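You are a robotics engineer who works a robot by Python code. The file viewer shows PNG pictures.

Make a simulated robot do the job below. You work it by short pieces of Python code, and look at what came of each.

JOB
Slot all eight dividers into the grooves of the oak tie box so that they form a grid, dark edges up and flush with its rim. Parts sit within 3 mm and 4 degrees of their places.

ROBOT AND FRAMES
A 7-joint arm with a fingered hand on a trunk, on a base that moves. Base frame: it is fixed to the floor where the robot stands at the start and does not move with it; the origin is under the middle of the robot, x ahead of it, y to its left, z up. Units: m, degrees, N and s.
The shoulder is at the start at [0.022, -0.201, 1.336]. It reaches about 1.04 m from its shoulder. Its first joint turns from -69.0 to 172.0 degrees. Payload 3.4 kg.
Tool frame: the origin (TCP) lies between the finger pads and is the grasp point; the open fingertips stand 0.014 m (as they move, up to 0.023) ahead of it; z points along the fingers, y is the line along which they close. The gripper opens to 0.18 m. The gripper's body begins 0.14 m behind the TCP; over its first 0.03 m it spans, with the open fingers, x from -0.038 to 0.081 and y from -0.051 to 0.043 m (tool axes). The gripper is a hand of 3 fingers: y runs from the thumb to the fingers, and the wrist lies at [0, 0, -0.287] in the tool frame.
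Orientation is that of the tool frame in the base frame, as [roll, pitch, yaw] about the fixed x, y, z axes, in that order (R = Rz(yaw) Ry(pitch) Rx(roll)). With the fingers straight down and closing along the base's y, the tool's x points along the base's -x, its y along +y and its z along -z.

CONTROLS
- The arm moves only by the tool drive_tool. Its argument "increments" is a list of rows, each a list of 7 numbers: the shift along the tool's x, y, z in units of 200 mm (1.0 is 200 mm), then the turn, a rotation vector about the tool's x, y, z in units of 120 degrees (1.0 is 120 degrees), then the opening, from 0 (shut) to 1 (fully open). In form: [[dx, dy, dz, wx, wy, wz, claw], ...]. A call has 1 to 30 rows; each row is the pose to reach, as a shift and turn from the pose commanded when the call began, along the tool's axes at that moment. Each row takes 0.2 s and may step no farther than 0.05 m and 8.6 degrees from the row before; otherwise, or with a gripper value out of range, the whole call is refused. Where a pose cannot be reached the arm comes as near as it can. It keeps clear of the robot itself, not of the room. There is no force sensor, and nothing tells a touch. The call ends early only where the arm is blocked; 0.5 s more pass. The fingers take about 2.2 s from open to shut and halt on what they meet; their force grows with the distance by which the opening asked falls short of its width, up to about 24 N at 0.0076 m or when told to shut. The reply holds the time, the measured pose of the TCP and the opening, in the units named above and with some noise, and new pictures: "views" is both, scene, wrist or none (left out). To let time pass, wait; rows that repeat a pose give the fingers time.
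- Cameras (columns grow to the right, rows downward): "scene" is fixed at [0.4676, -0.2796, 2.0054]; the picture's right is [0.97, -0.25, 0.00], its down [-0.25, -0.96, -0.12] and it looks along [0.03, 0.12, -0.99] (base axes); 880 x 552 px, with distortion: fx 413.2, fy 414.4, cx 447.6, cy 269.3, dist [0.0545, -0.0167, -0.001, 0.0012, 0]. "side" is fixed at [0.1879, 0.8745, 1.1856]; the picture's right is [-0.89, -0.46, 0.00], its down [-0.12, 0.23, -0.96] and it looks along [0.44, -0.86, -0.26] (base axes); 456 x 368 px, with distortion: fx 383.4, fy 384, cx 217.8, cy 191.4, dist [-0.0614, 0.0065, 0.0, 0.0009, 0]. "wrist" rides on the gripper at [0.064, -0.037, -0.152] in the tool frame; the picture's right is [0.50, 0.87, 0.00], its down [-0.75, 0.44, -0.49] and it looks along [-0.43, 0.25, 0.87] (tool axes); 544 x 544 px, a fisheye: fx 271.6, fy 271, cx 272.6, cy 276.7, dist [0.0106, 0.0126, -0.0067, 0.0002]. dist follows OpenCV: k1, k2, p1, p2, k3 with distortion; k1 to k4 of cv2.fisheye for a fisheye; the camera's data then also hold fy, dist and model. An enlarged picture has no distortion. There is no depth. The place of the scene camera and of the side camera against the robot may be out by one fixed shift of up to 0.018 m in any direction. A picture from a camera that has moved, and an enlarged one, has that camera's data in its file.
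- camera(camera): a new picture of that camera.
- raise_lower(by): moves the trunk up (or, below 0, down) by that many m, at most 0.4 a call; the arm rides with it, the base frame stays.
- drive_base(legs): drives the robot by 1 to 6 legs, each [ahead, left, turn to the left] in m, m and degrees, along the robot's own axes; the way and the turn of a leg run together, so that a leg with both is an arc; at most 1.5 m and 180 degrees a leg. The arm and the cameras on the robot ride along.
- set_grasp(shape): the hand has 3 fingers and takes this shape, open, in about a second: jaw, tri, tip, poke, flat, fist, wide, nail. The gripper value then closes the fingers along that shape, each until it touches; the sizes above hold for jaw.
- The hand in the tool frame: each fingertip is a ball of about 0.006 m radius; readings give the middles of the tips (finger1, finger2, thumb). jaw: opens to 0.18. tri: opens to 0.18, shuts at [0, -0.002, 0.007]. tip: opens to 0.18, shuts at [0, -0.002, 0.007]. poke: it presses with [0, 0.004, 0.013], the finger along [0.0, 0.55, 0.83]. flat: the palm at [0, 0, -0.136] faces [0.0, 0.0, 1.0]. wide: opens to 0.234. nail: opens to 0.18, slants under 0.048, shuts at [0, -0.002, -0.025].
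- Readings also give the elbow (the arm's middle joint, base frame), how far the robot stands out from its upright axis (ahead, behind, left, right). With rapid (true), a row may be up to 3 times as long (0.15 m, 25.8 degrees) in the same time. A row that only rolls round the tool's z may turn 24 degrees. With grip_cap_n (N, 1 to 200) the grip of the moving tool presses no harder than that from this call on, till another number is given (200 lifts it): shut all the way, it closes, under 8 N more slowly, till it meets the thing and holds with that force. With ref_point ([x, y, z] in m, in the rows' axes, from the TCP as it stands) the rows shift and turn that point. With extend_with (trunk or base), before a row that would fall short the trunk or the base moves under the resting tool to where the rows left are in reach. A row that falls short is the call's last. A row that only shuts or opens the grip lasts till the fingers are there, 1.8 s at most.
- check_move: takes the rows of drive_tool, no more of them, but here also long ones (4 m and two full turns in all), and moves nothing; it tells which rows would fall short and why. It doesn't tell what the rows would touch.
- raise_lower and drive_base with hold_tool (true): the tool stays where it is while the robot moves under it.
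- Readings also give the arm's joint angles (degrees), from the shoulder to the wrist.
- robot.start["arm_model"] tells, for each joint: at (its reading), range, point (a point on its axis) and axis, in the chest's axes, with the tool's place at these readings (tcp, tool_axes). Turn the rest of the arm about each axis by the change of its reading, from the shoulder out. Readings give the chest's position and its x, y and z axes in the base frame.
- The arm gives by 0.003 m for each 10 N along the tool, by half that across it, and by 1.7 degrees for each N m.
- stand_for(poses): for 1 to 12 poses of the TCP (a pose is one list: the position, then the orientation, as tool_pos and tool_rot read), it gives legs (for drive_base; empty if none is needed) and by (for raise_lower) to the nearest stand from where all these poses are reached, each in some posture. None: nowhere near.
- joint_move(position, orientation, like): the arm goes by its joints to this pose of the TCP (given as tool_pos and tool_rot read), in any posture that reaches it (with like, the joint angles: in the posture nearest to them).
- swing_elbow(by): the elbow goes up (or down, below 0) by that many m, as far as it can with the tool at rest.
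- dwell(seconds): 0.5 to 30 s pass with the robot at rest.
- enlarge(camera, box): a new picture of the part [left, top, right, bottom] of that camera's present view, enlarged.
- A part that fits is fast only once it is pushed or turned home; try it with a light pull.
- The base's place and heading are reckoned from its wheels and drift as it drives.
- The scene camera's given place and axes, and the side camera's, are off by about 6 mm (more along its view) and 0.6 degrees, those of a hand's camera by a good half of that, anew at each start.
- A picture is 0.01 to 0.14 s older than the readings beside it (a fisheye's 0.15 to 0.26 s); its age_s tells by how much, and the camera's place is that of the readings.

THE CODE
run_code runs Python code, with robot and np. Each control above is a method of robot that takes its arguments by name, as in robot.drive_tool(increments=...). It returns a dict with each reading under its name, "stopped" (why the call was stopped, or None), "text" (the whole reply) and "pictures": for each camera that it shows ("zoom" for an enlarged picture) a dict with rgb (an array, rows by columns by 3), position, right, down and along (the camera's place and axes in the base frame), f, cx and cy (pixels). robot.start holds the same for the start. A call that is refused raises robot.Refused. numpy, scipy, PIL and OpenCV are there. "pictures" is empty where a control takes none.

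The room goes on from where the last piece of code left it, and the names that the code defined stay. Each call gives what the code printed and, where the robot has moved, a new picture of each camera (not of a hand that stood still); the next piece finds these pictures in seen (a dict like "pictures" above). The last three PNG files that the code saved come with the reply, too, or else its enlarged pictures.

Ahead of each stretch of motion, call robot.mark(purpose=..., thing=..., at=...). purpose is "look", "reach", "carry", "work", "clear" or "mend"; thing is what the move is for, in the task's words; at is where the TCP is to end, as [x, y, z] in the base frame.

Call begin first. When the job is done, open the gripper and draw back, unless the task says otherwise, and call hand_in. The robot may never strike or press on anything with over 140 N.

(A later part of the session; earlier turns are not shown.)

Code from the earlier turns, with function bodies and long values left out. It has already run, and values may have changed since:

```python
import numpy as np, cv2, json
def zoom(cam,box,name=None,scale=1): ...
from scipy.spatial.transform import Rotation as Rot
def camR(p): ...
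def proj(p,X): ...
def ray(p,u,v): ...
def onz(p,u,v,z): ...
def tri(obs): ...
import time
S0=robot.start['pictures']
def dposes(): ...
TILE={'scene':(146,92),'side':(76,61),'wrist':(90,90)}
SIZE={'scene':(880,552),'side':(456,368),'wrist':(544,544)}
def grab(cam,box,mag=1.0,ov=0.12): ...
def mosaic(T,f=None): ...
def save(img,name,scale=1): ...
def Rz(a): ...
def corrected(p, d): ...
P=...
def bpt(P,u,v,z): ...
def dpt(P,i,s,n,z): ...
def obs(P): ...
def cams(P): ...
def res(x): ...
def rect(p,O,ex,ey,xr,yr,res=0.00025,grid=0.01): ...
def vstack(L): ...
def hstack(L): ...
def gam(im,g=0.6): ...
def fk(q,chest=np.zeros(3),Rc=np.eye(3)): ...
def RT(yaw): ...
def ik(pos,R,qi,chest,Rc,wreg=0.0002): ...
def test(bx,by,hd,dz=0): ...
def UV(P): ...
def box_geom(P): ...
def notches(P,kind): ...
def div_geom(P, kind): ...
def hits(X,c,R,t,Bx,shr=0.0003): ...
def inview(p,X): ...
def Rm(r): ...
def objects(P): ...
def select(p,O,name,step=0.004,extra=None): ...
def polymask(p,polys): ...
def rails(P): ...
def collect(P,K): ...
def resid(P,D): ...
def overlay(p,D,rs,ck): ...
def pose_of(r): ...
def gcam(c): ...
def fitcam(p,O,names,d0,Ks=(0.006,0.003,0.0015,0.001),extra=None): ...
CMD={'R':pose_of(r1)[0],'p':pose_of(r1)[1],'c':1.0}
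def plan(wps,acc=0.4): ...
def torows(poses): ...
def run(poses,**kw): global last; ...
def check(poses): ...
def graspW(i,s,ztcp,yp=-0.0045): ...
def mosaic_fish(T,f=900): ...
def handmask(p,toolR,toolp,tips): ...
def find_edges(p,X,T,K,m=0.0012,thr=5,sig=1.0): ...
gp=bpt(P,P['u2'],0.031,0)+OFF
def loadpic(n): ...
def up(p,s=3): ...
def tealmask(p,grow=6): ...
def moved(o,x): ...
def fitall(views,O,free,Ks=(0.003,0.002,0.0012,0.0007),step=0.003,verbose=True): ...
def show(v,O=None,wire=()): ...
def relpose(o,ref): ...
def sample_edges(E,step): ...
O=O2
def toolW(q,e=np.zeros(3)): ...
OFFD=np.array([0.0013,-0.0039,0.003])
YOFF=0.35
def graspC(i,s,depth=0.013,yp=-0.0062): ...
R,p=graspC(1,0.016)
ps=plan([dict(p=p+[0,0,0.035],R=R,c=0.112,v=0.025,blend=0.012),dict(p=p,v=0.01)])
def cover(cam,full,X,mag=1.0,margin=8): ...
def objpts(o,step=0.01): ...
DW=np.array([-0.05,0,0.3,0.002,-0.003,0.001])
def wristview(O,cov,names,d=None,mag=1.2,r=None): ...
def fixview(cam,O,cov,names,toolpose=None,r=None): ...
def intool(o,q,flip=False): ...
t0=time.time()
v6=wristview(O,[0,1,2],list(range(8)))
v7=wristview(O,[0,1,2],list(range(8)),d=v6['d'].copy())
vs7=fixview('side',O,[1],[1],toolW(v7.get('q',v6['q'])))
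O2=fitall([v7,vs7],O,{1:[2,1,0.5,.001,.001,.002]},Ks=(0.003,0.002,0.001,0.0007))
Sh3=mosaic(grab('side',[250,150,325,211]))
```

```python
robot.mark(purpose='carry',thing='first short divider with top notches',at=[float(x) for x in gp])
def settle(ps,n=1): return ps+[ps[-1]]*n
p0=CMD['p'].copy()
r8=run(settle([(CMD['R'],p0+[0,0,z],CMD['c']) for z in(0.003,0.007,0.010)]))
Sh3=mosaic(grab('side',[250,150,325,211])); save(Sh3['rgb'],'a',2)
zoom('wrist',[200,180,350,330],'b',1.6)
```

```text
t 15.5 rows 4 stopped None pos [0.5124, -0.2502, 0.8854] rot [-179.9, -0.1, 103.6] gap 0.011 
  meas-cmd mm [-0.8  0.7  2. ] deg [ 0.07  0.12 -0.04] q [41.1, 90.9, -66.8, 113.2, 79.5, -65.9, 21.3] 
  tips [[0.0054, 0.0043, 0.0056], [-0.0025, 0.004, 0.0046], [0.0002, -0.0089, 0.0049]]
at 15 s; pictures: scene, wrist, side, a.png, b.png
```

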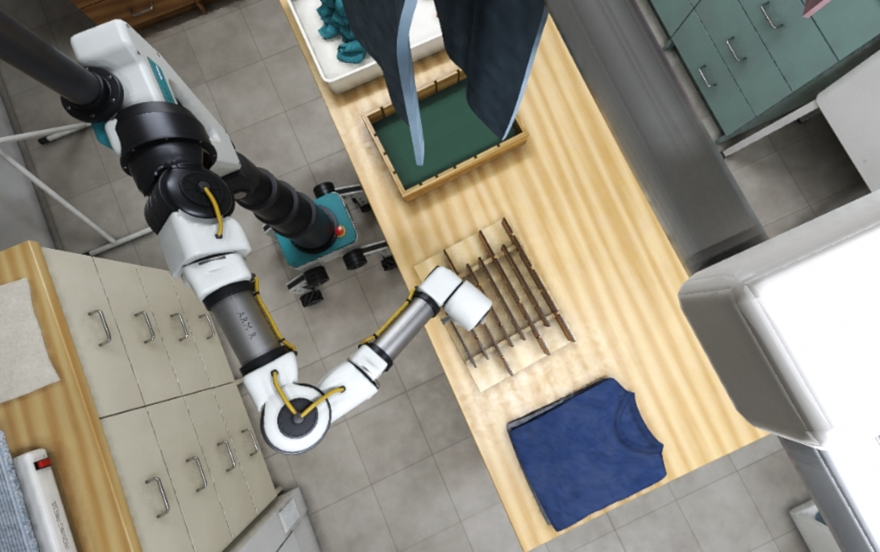

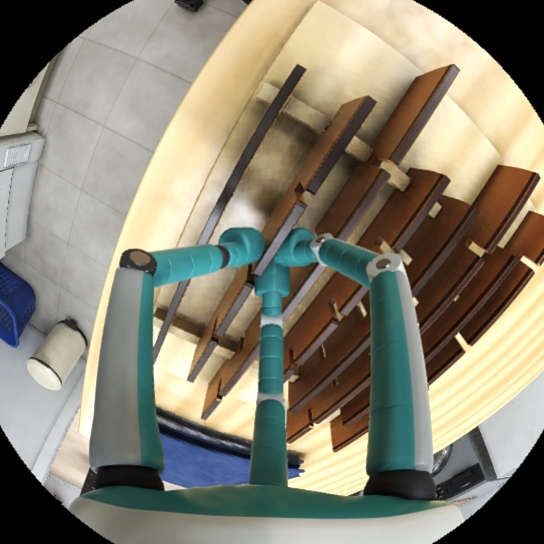

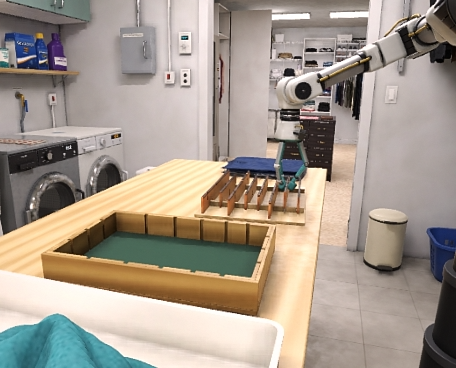

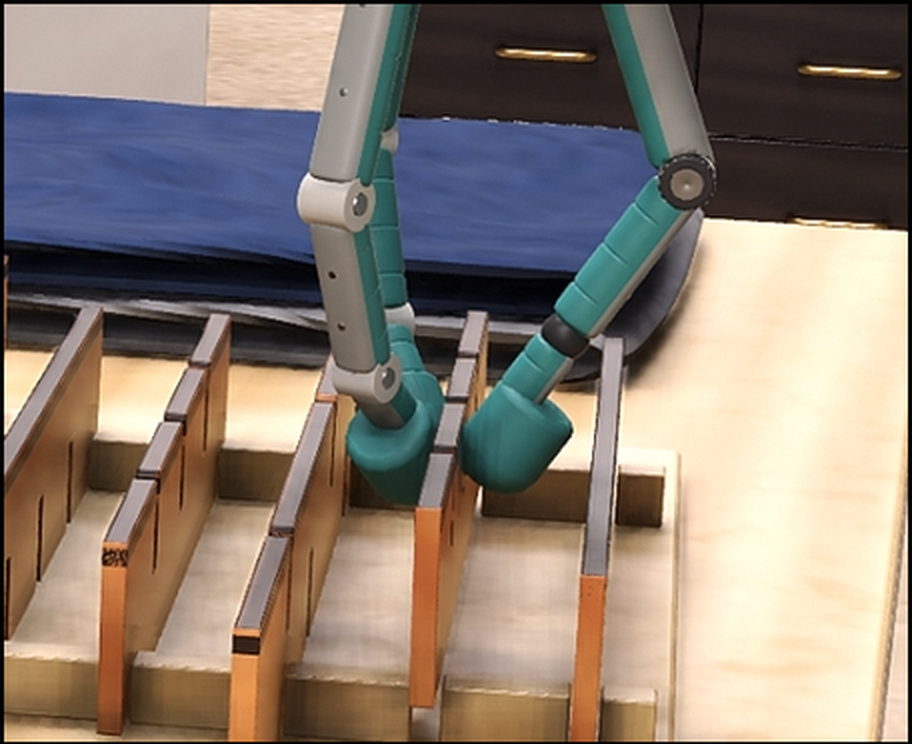

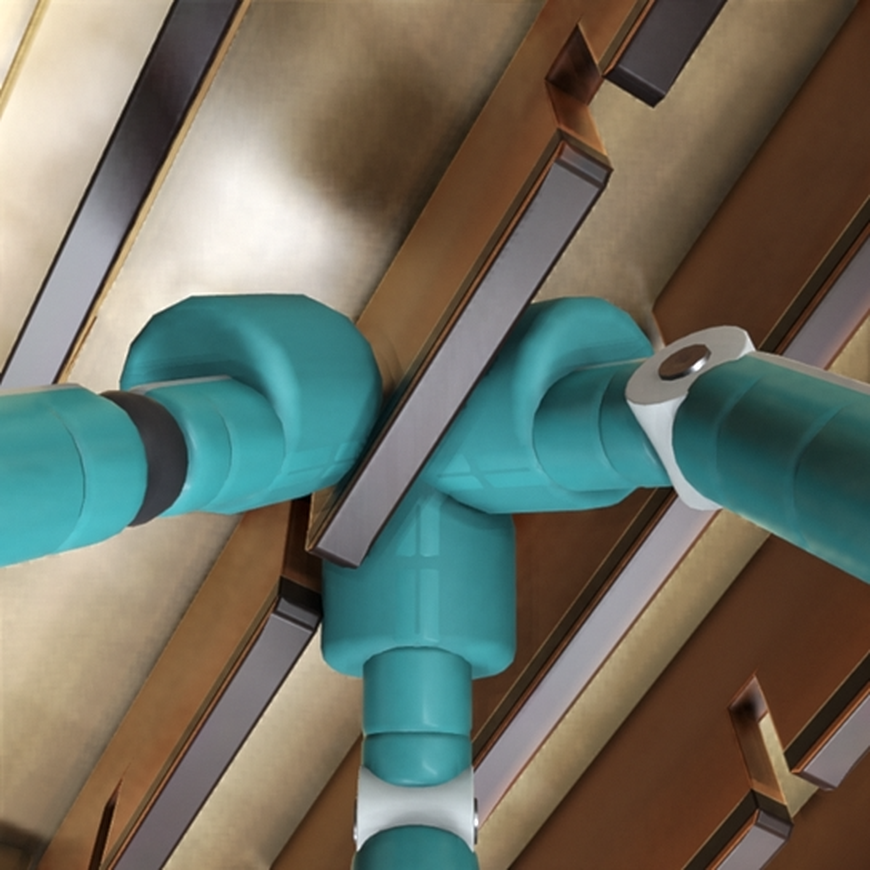

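```python
def heldguess(q,pos,rot,geom,flip=False):
    Rw,pw=toolW(q); return (Rw@Rm(rot)@Rm([180,0,0])@(Rz(180) if flip else np.eye(3)),pw+Rw@np.array(pos)/1000,geom)
def nowcam(d): return corrected(robot.camera(camera='wrist')['pictures']['wrist'],d)
d=v7['d'].copy(); Oh=dict(O); Oh[1]=heldguess(nowcam(d),(-17.4,-4.3,-4.2),(0,1.8,0),O[1][2])
v8=wristview(Oh,[0,1,2],list(range(8)),d=d); v8['p']['mask']&=~tealmask(v8['p'],8)
vs8=fixview('side',Oh,[1],[1],toolW(nowcam(d)))
O2=fitall([v8,vs8],Oh,{1:[3,2,1,.002,.002,.002]},Ks=(0.003,0.002,0.0015,0.001,0.0007))
h8=intool(O2[1],v8['q']); print('in tool',h8,'moved',relpose(O2[1],O[1]),'TCP-CMD',toolW(v8['q'])[1]-CMD['p'])
save(show(v8),'a',0.7)
```

```text
view 0 d [-0.0367 -0.0285  0.2916  0.0013 -0.0046 -0.0003] [(1, 171, 0.06)]
 view 1 d [-0.2289  0.4436 -0.3    -0.0049 -0.0034 -0.0069] [(1, 53, 0.1)]
in tool (array([-17.78,  -4.21,  -4.32]), array([1.36, 2.03, 0.02])) moved (array([-1.12, -1.72,  9.3 ]), array([ 1.55, -2.23, -0.02])) TCP-CMD [ 0.0009 -0.0033  0.0012]
at 15 s; pictures: a.png
```

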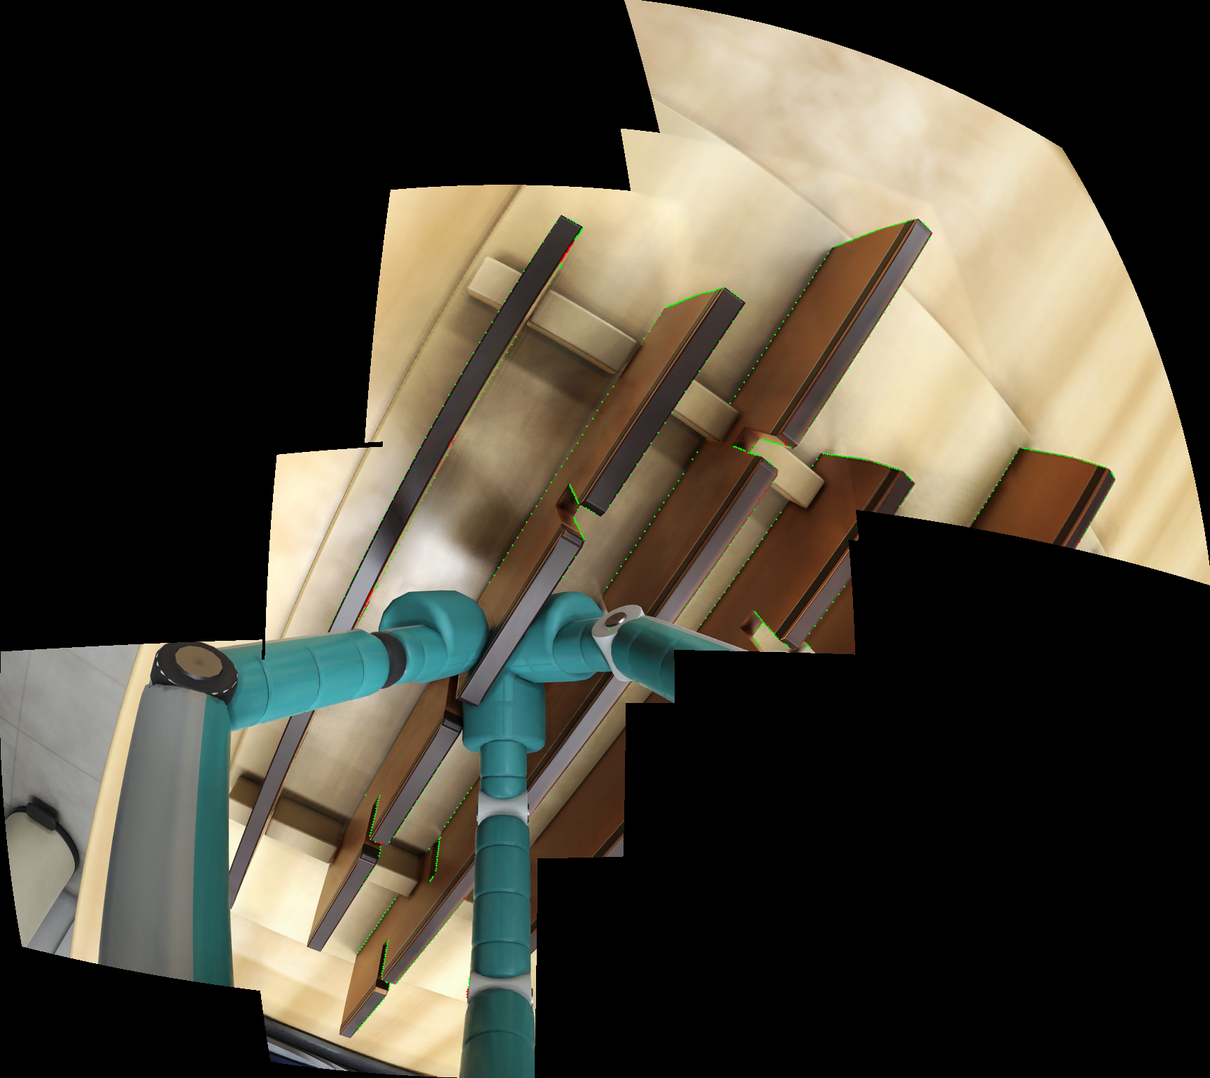

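```python
ps=plan([dict(p=CMD['p']+[0,0,0.016],v=0.008),dict(p=CMD['p']+[0,0,0.07],v=0.02)])
r9=run(settle(ps))
d=v8['d'].copy(); Oh=dict(O); Oh[1]=heldguess(nowcam(d),*h8,O[1][2])
v9=wristview(Oh,[1,2],list(range(8)),d=d); v9['p']['mask']&=~tealmask(v9['p'],8)
vs9=fixview('side',Oh,[1],[1],toolW(nowcam(d)))
O2=fitall([v9,vs9],Oh,{1:[5,5,3,.003,.003,.003]},Ks=(0.006,0.004,0.003,0.002,0.0015,0.001,0.0007))
h9=intool(O2[1],v9['q']); print('in tool',h9,'TCP-CMD',toolW(v9['q'])[1]-CMD['p'])
save(show(v9),'a',0.7); save(show(vs9),'b',2)
```

```text
t 17.1 rows 7 stopped None pos [0.5109, -0.2503, 0.9556] rot [180.0, -0.1, 103.6] gap 0.011 
  meas-cmd mm [-2.3  0.6  2.2] deg [ 0.1   0.02 -0.04] q [44.7, 95.0, -61.3, 116.9, 85.2, -73.3, 20.2] 
  tips [[0.0054, 0.0043, 0.0056], [-0.0025, 0.004, 0.0046], [0.0002, -0.0089, 0.0049]]
 view 0 d [-0.1071 -0.1033  0.1345  0.0024 -0.0042 -0.0015] [(1, 204, 0.03)]
 view 1 d [-0.2289  0.4436 -0.3    -0.0049 -0.0034 -0.0069] [(1, 43, 0.03)]
in tool (array([-17.64,  -3.99,  -4.42]), array([ 0.01,  1.65, -0.91])) TCP-CMD [ 0.0002 -0.0031 -0.    ]
at 17 s; pictures: scene, wrist, side, a.png, b.png
```

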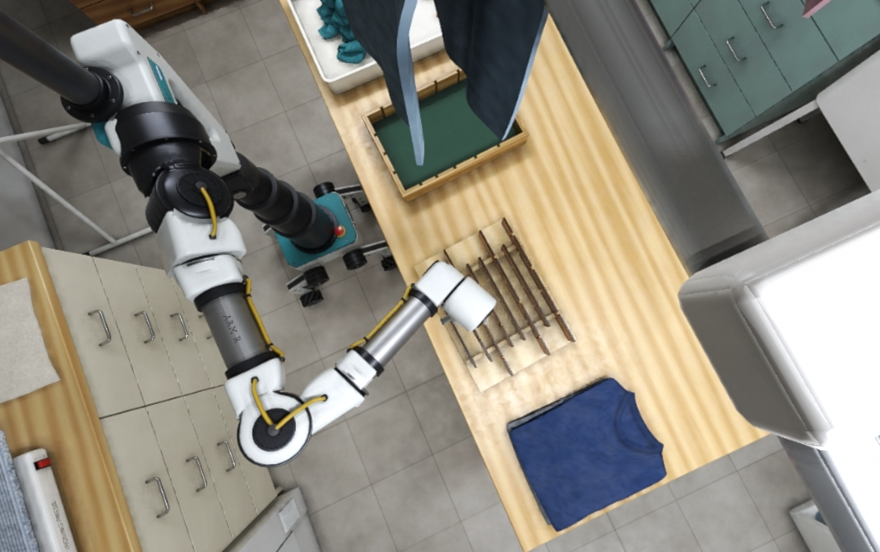

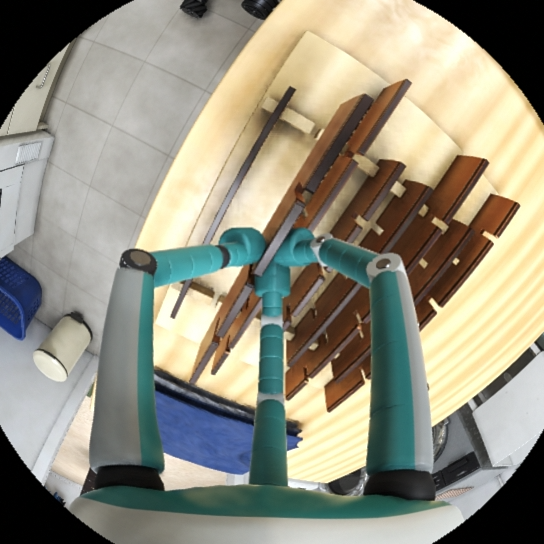

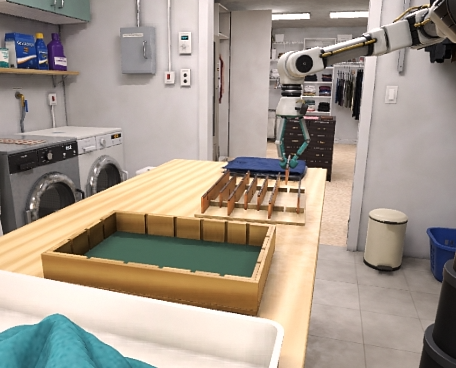

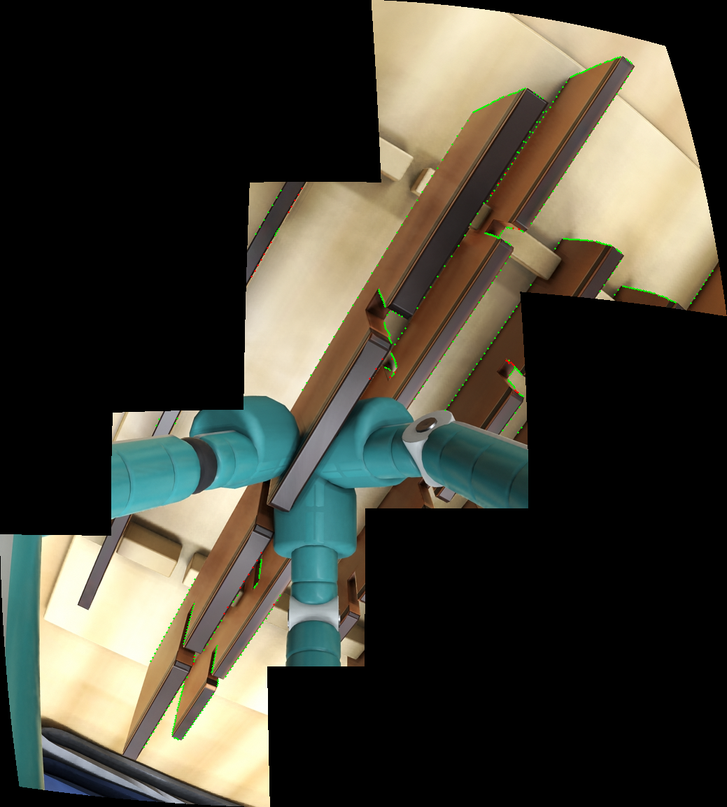

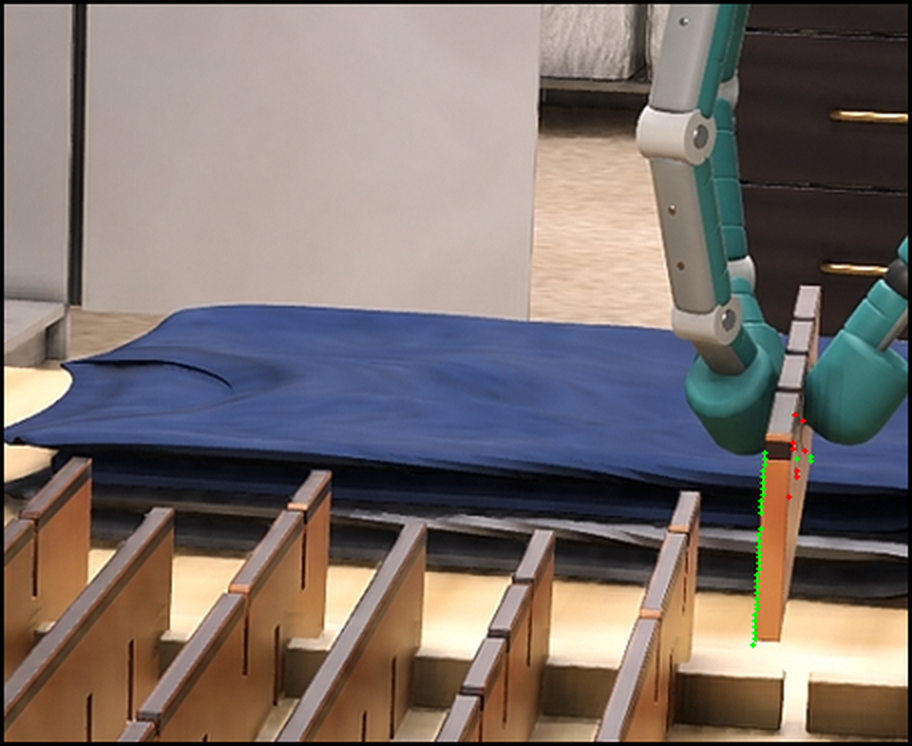

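```python
def slotpose(kind,k,dz=0.,rev=False):
    Rb,tb,_=O['box']; U,V=UV(P)
    if kind=='L': return Rb,tb+Rb@np.array([0,V[k],dz+P['h']-P['H']])
    return Rb@Rz(90),tb+Rb@np.array([U[k],0,dz+P['h']-P['H']])
def tool_for(Rd,td,h,flip=False):
    Rin=Rm(h[1])@Rm([180,0,0])@(Rz(180) if flip else np.eye(3)); Rw=Rd@Rin.T
    return Rw,td-Rw@h[0]/1000
def cmd_for(Rw,pw,off,yoff=0.3): return Rz(-yoff)@Rw,pw-off
R,p=cmd_for(*tool_for(*slotpose('T',1,0.05+0.012),h9),np.array([-0.002,-0.003,0.001]))
print(p,Rot.from_matrix(R).as_euler('xyz',degrees=True))
ps=settle(plan([dict(p=p+[0,0,0.02],R=R,v=0.04,blend=0.05),dict(p=p,v=0.012)],acc=0.25)); check(ps)
r10=run(ps)
```

```text
[0.5091 0.2706 0.9396] [179.9769   1.6499 101.522 ]
every row is in reach
fingertips at the last pose, as now bent (base frame): [[0.509, 0.276, 0.936], [0.511, 0.268, 0.936], [0.498, 0.269, 0.936]]
t 21.2 rows 19 stopped None pos [0.506, 0.2719, 0.9424] rot [179.8, 1.6, 101.6] gap 0.011 
  meas-cmd mm [-3.1  1.3  2.8] deg [ 0.08 -0.16  0.08] q [63.5, 29.8, -77.8, 118.8, 68.2, -101.0, 83.2] 
  tips [[0.0054, 0.0043, 0.0056], [-0.0025, 0.004, 0.0046], [0.0002, -0.0089, 0.0049]]
at 21 s; pictures: scene, wrist, side
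```

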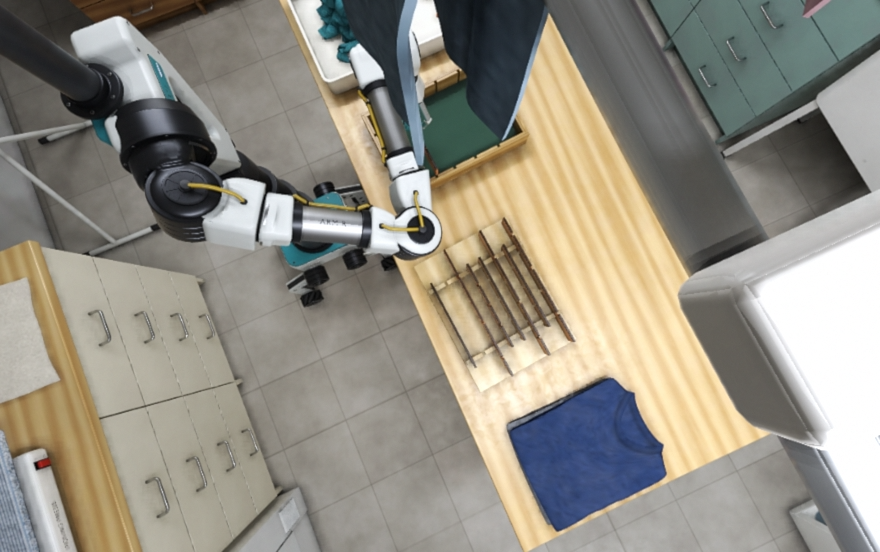

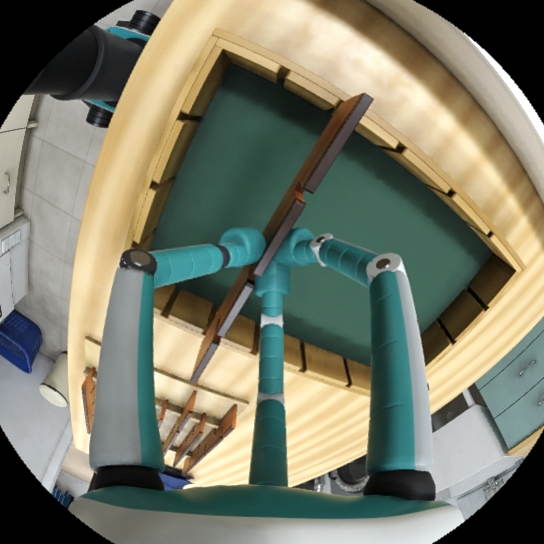

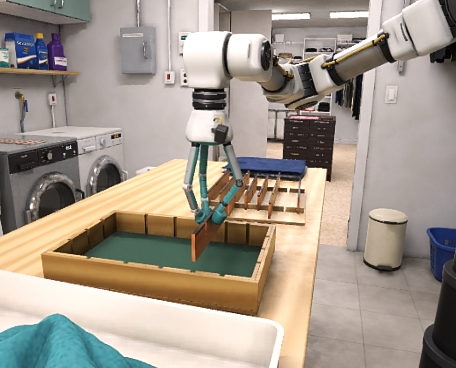

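```python
HP=np.zeros((544,544),np.uint8)
for q in([(86,490),(90,400),(104,310),(116,256),(134,246),(160,252),(216,241),(222,227),(245,224),(262,230),(270,246),(262,266),(228,270),(162,289),(160,400),(168,490)],
         [(364,490),(369,400),(367,286),(318,268),(290,268),(276,256),(284,228),(305,225),(316,234),(332,234),(372,252),(396,251),(410,275),(424,340),(434,420),(436,490)],
         [(252,262),(293,262),(293,298),(286,302),(288,400),(291,490),(247,490),(255,400),(257,300),(252,296)],[(60,492),(200,484),(340,483),(470,500),(470,544),(60,544)]):
    cv2.fillPoly(HP,[np.array(q,np.int32)],1)
HP=cv2.dilate(HP,np.ones((5,5),np.uint8)); yy,xx=np.mgrid[:544,:544]; HP[np.hypot(xx-272,yy-276)>292]=1
def closedmask(X,p):
    q=dict(S0['wrist']); q.update({k:p[k] for k in('position','right','down','along')}); uv=np.clip(np.round(proj(q,X)).astype(int),0,543)
    return HP[uv[:,1],uv[:,0]]>0
def measure(i,h,kind,k,d,flip=False,placed=(),Ks=(0.006,0.004,0.003,0.002,0.0015,0.001,0.0007),scene=False,sd=[3,3,3,.003,.003,.003],freeplaced=False):
    d=np.array(d,float); Oh={n:O[n] for n in ['box']+list(placed)}; q=nowcam(d); Oh[i]=heldguess(q,*h,O[i][2],flip)
    vw=wristview(Oh,['box',i],['box',i]+list(placed),d=d,mag=1.35); vw['extra']=closedmask
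    # camera on the box first, then the held divider
    vw['names']=['box']; fitall([vw],Oh,{},Ks=Ks[:5],step=0.005,verbose=False); Oh[i]=heldguess(vw['q'],*h,O[i][2],flip)
    vs=fixview('side',Oh,[i],['box',i]+list(placed),toolW(vw['q'])); vw['names']=['box',i]+list(placed); views=[vw,vs]
    fr={i:sd}
    if freeplaced: fr.update({n:[0.5,0.3,0.2,.001,.0005,.001] for n in placed})
    O2=fitall(views,Oh,fr,Ks=Ks[2:])
    h2=intool(O2[i],vw['q'],flip); ref=slotpose(kind,k); e=relpose(O2[i],ref); L=(P['Ll'] if kind=='L' else P['Ls'])/2-P['tap']
    ends=[np.round(ref[0].T@(O2[i][1]+O2[i][0]@np.array([s*L,0,-P['h']])-ref[1]-ref[0]@np.array([s*L,0,-P['h']]))*1000,2) for s in(1,-1)]
    print('in tool',h2,'\nvs slot',e,'\nbottom corners (along, across, height) +end',ends[0],'-end',ends[1],'\nTCP-CMD',toolW(vw['q'])[1]-CMD['p'],Rot.from_matrix(toolW(vw['q'])[0]@CMD['R'].T).as_rotvec(degrees=True))
    save(show(vw),'a',0.75); save(show(vs),'b',1.5)
    return dict(h=h2,O=O2,vw=vw,vs=vs,pose=O2[i],d=vw['d'])
m=measure(1,h9,'T',1,[-0.1,0,0.25,0,-0.004,0])
```

```text
view 0 d [-0.0363 -0.0256  0.2746  0.     -0.0061  0.0012] [('box', 1193, 0.06), (1, 253, 0.04)]
 view 1 d [-0.2289  0.4436 -0.3    -0.0049 -0.0034 -0.0069] [(1, 175, 0.11)]
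in tool (array([-17.61,  -3.9 ,  -3.76]), array([-0.14,  2.25, -1.21])) 
vs slot (array([-2.17,  0.38, 64.32]), array([-0.23, -0.63,  0.42])) 
bottom corners (along, across, height) +end [-1.63  1.1  65.7 ] -end [-1.62 -0.73 62.97] 
TCP-CMD [-0.002  -0.0052  0.004 ] [ 0.0448 -0.0731  0.4223]
at 21 s; pictures: a.png, b.png
```

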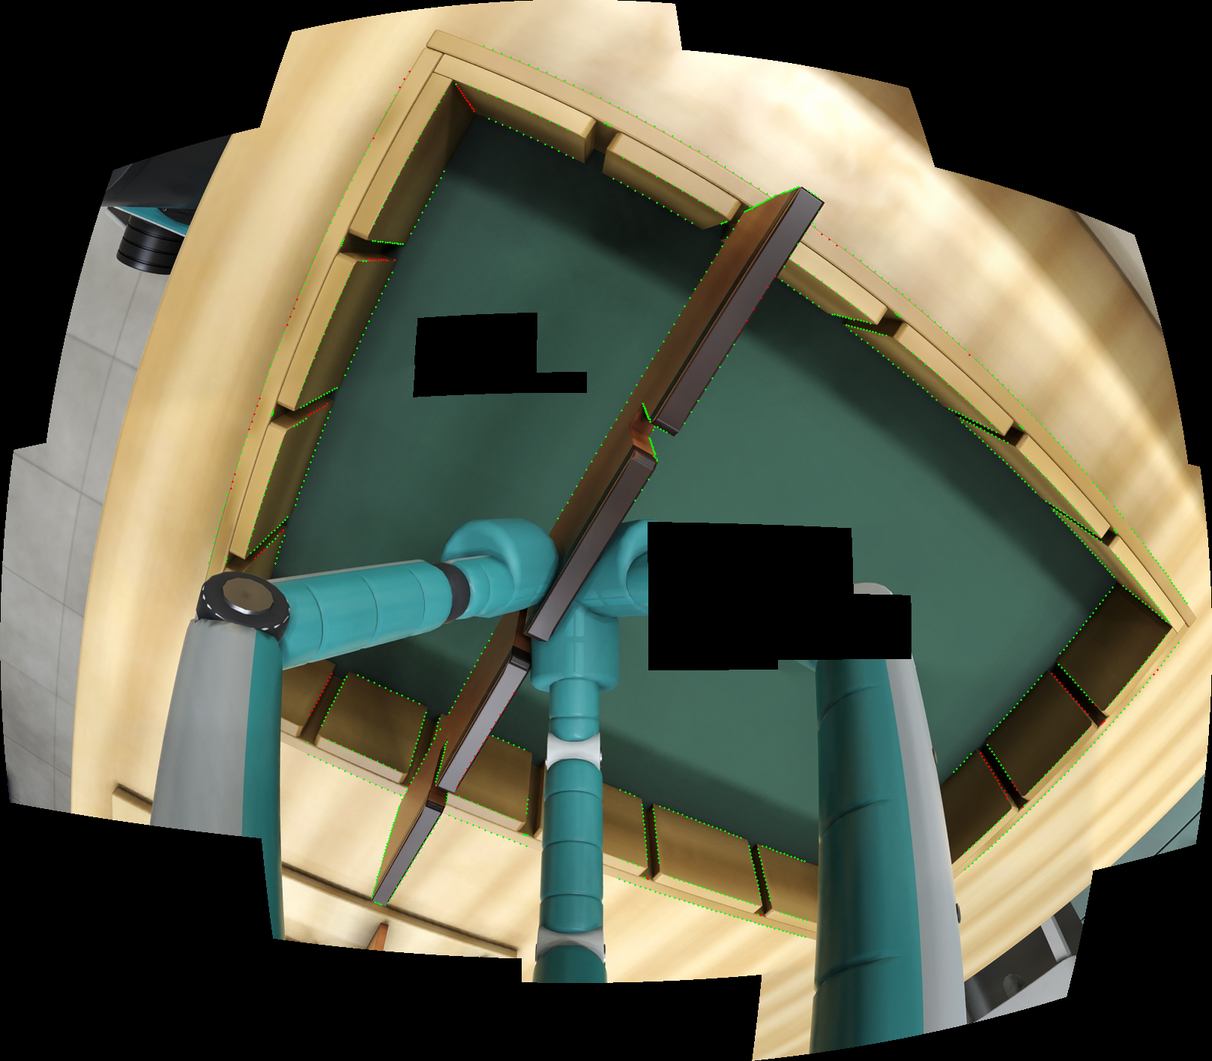

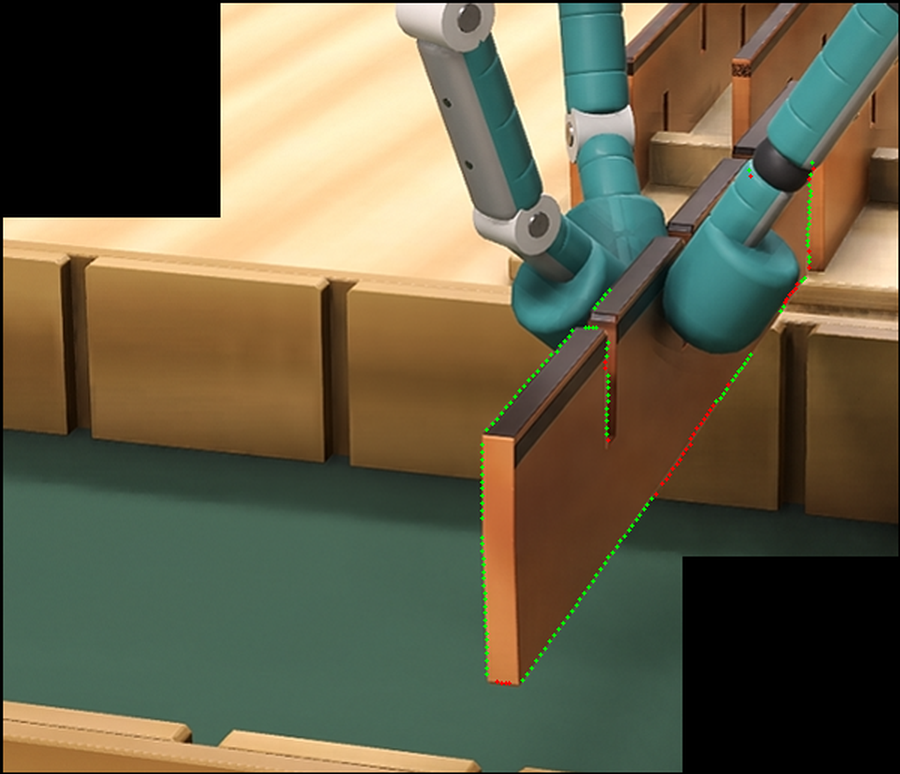

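```python
def correction(m,Rd,td):
    Rm_,tm=m['pose'][:2]; dR=Rd@Rm_.T; tcp=toolW(m['vw']['q'])[1]
    return dR@CMD['R'],CMD['p']+(td-tm)+(dR-np.eye(3))@(tcp-tm)
R,p=correction(m,*slotpose('T',1,0.0525))
r11=run(settle(plan([dict(p=p,R=R,v=0.006)])))
m=measure(1,m['h'],'T',1,m['d'])
```

```text
t 22.1 rows 4 stopped None pos [0.5056, 0.2722, 0.9306] rot [-179.7, 1.9, 101.1] gap 0.011 
  meas-cmd mm [-3.5 -0.5  3. ] deg [ 0.35  0.18 -0.01] q [62.7, 29.1, -78.6, 117.5, 67.3, -100.6, 83.3] 
  tips [[0.0054, 0.0043, 0.0056], [-0.0025, 0.004, 0.0046], [0.0002, -0.0089, 0.0049]]
 view 0 d [-0.0341 -0.1597  0.4454 -0.0006 -0.0061  0.003 ] [('box', 1178, 0.06), (1, 249, 0.18)]
 view 1 d [-0.2289  0.4436 -0.3    -0.0049 -0.0034 -0.0069] [(1, 176, 0.1)]
in tool (array([-17.63,  -3.78,  -0.75]), array([-0.21,  2.84, -1.17])) 
vs slot (array([-0.46,  0.12, 51.64]), array([ 0.03, -0.83,  0.16])) 
bottom corners (along, across, height) +end [ 0.26  0.5  53.47] -end [ 0.28 -0.21 49.83] 
TCP-CMD [-0.0022 -0.0056  0.0062] [0.2655 0.0837 0.6211]
at 22 s; pictures: scene, wrist, side, a.png, b.png
```

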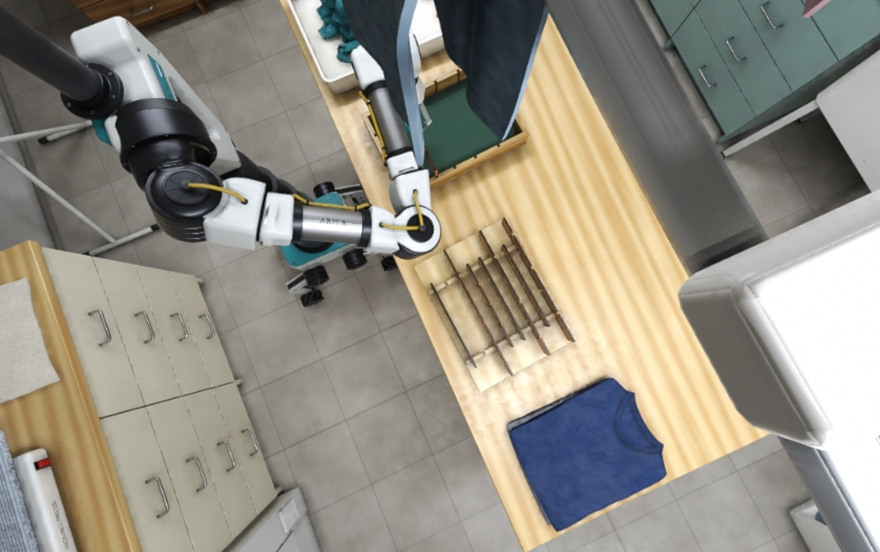

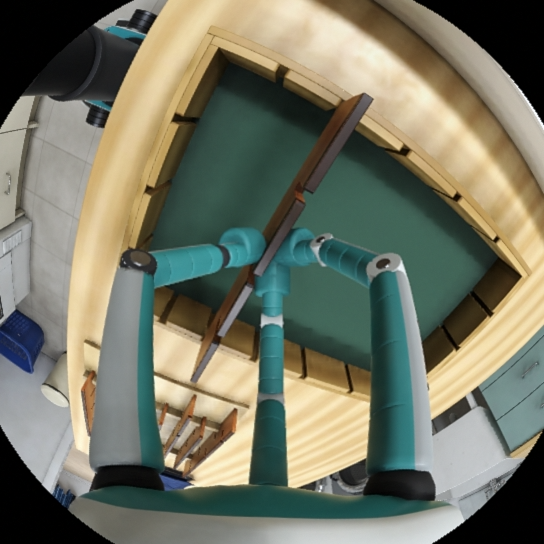

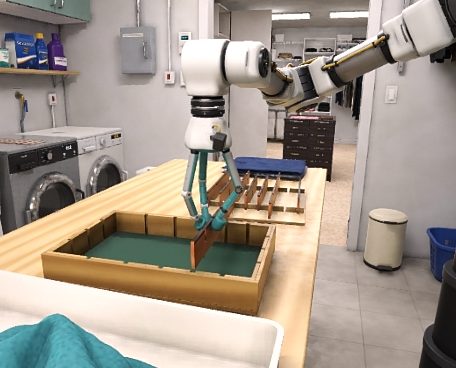

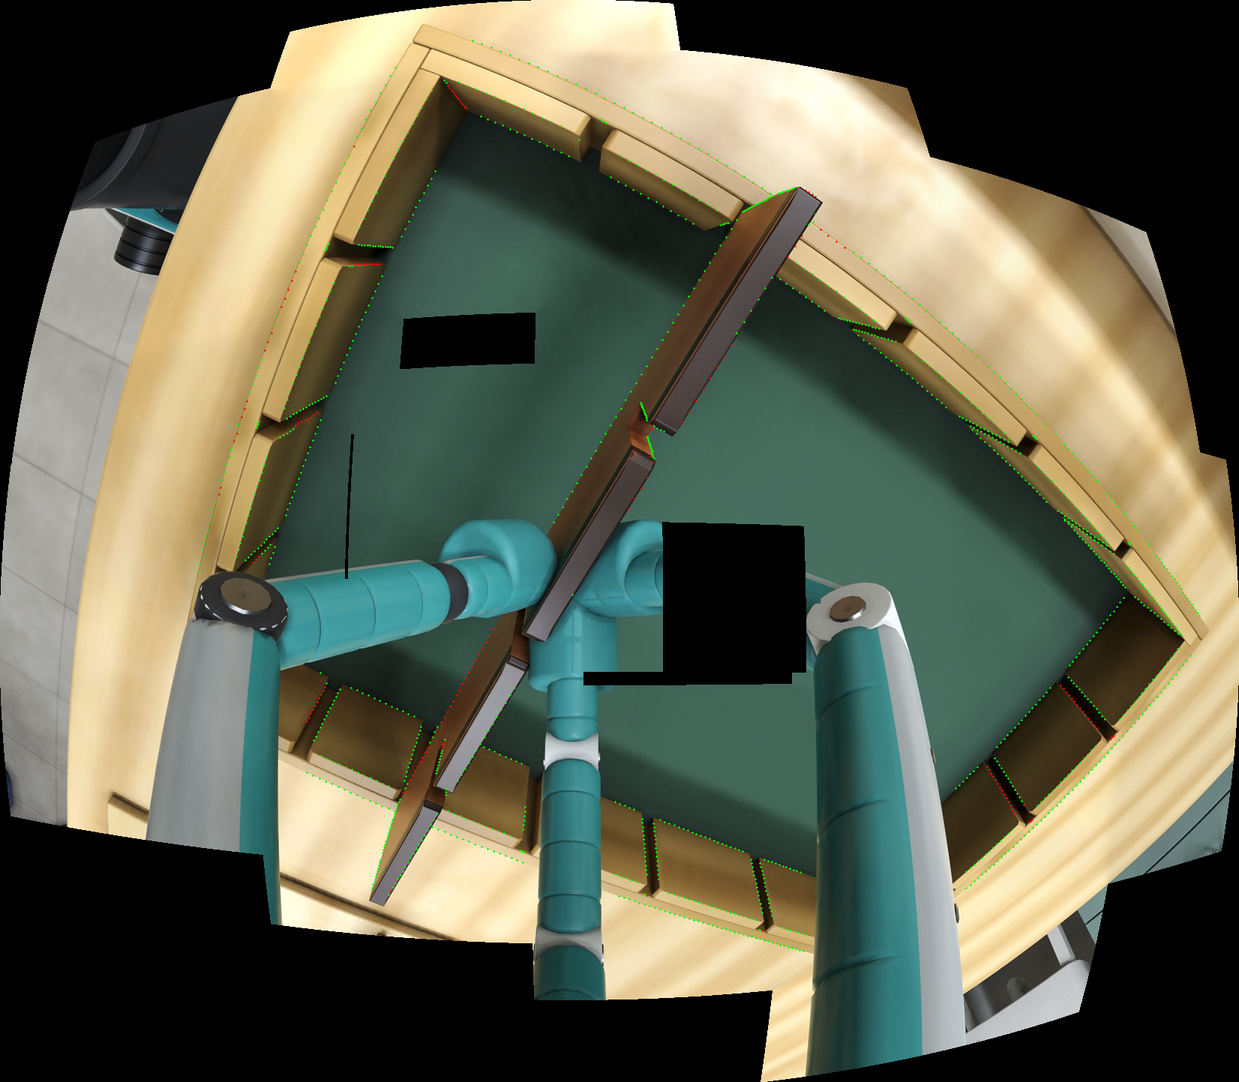

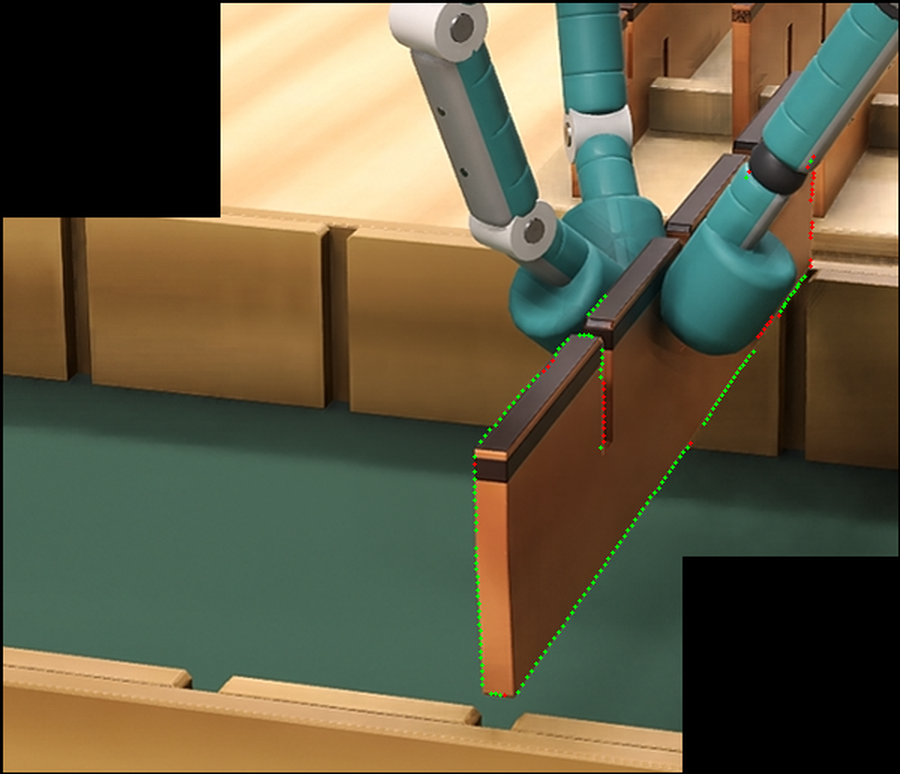

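```python
p0=CMD['p'].copy()
r12=run(settle([(CMD['R'],p0-[0,0,z],CMD['c']) for z in(0.002,0.005,0.009,0.013,0.014)],1))
hh=(np.array([-17.6,-3.9,-3.7]),np.array([-0.14,2.3,-1.2]))
m=measure(1,hh,'T',1,m['d'])
```

```text
t 23.4 rows 6 stopped None pos [0.5056, 0.2732, 0.9147] rot [-179.8, 1.9, 101.1] gap 0.0109 
  meas-cmd mm [-3.5  0.5  1.1] deg [ 0.37  0.08 -0.01] q [61.6, 29.0, -79.5, 116.7, 65.5, -99.5, 82.9] 
  tips [[0.0054, 0.0043, 0.0056], [-0.0025, 0.004, 0.0046], [0.0002, -0.0089, 0.0049]]
 view 0 d [-0.1002 -0.1244  0.2327 -0.0004 -0.0059  0.002 ] [('box', 1160, 0.06), (1, 238, 0.05)]
 view 1 d [-0.2289  0.4436 -0.3    -0.0049 -0.0034 -0.0069] [(1, 141, 0.12)]
in tool (array([-17.58,  -3.96,  -3.79]), array([-0.71,  2.17, -1.26])) 
vs slot (array([ 0.49,  0.76, 37.95]), array([-0.47, -0.12, -0.  ])) 
bottom corners (along, across, height) +end [ 0.6   0.35 38.22] -end [ 0.6   0.36 37.68] 
TCP-CMD [-0.0028 -0.0049  0.0035] [0.2259 0.0732 0.3588]
at 23 s; pictures: scene, wrist, side, a.png, b.png
```

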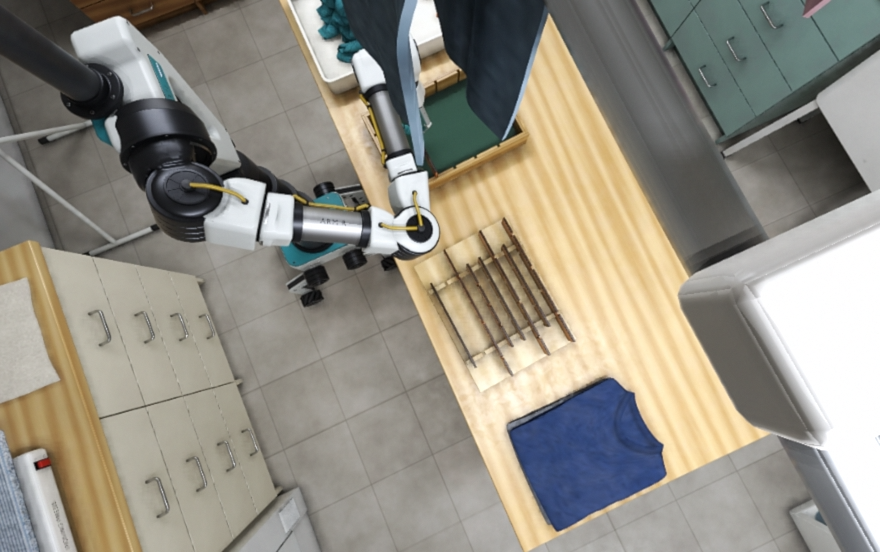

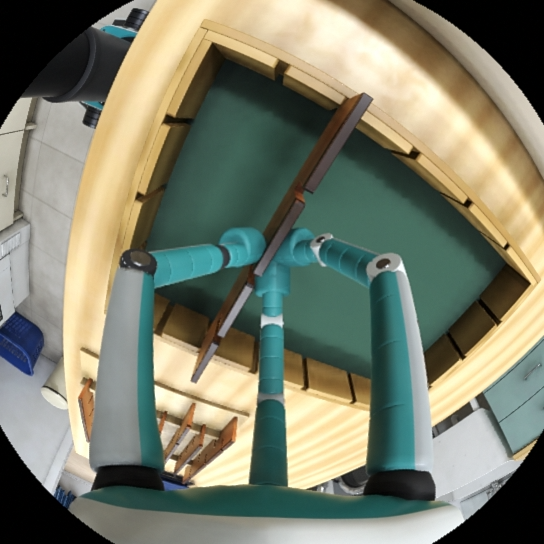

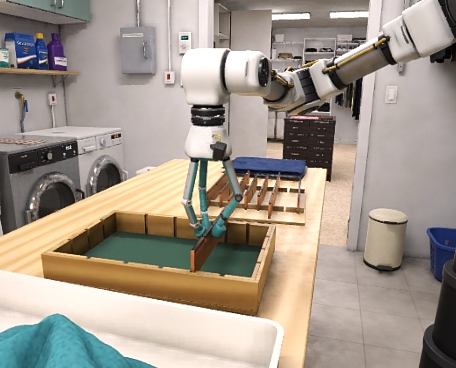

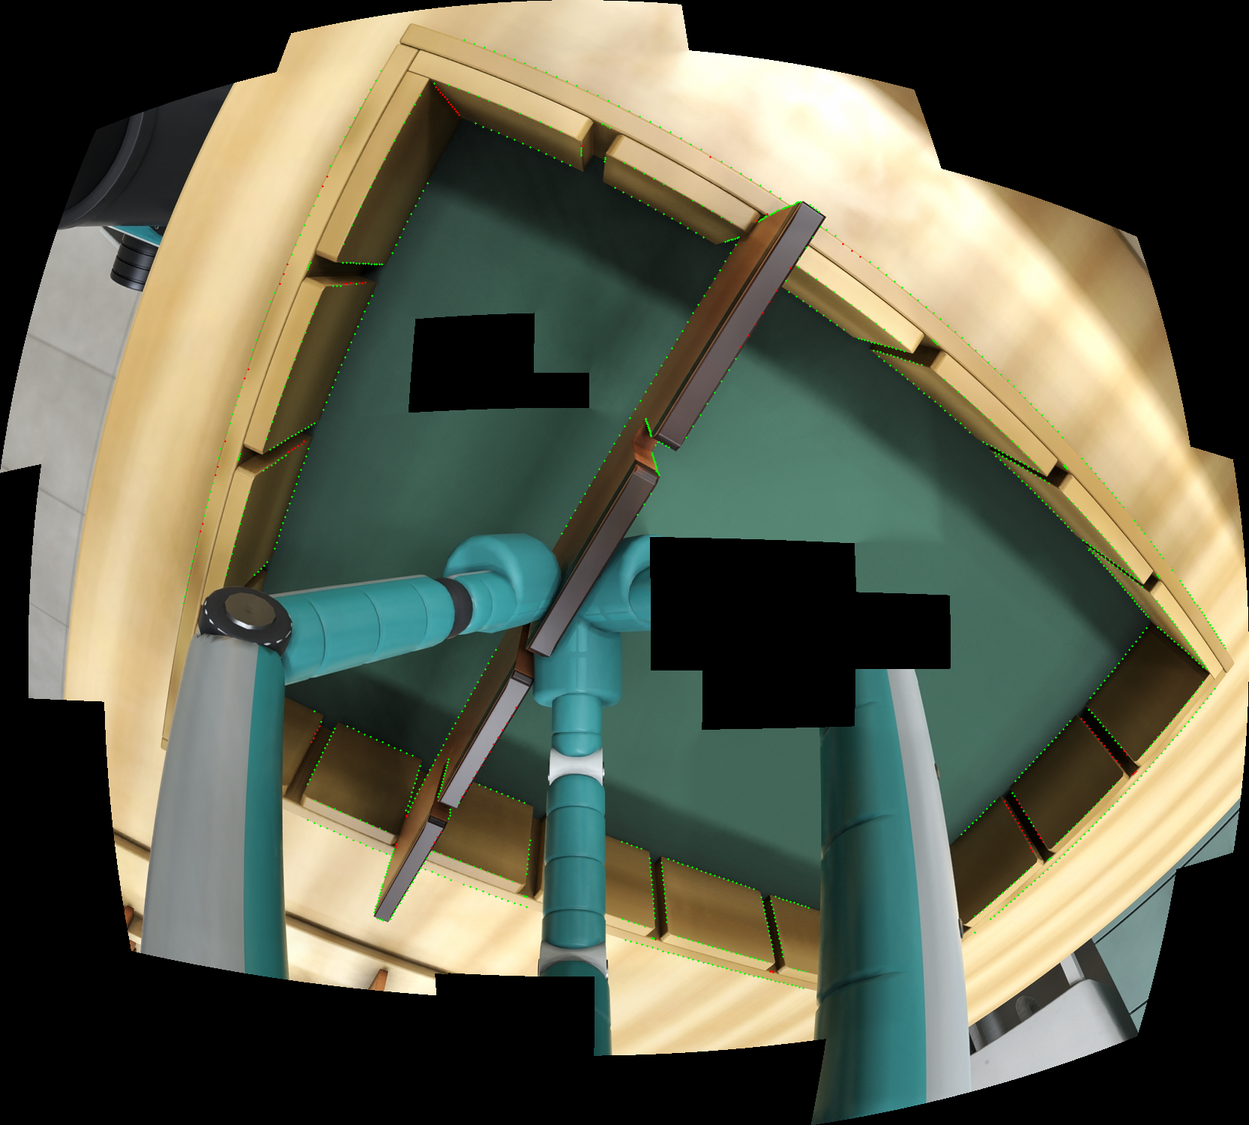

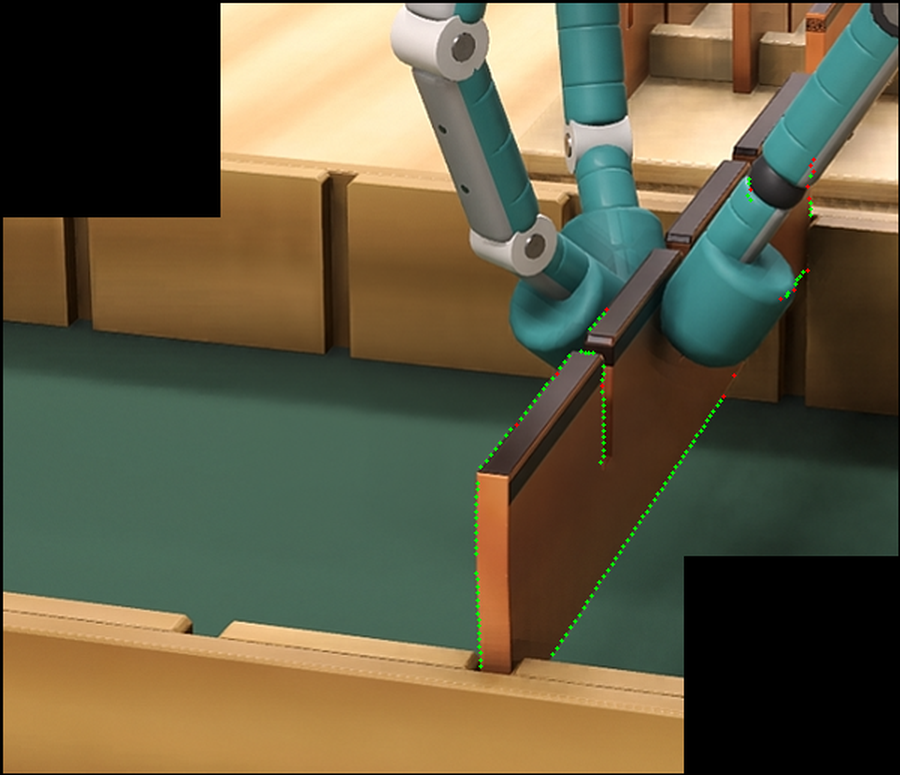

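```python
def shiftonly(m,Rd,td): return CMD['R'],CMD['p']+(td-m['pose'][1])
R,p=shiftonly(m,*slotpose('T',1,-0.0005))
r13=run(settle(plan([dict(p=[p[0],p[1],CMD['p'][2]-0.008],v=0.008),dict(p=p+[0,0,0.004],v=0.009),dict(p=p,v=0.003)]),1))
m=measure(1,m['h'],'T',1,m['d'])
```

```text
t 25.0 rows 7 stopped None pos [0.5067, 0.2733, 0.8769] rot [-179.8, 1.9, 101.1] gap 0.0107 
  meas-cmd mm [-3.3  0.9  1.8] deg [ 0.37  0.08 -0.01] q [58.8, 28.7, -81.7, 113.8, 61.6, -96.2, 81.1] 
  tips [[0.0054, 0.0043, 0.0056], [-0.0025, 0.004, 0.0046], [-0.0002, -0.0084, 0.0057]]
 view 0 d [-0.0545 -0.1507  0.2147  0.0009 -0.007   0.0041] [('box', 1195, 0.06), (1, 178, 0.07)]
 view 1 d [-0.2289  0.4436 -0.3    -0.0049 -0.0034 -0.0069] [(1, 65, 0.1)]
in tool (array([-17.53,  -4.09,  -2.28]), array([-0.9 ,  2.12, -1.19])) 
vs slot (array([-0.25, -0.16, -0.76]), array([-0.63, -0.08, -0.09])) 
bottom corners (along, across, height) +end [-0.18 -0.9  -0.58] -end [-0.19 -0.5  -0.92] 
TCP-CMD [-0.0024 -0.0051  0.0047] [0.2331 0.1062 0.3319]
at 25 s; pictures: scene, wrist, side, a.png, b.png
```

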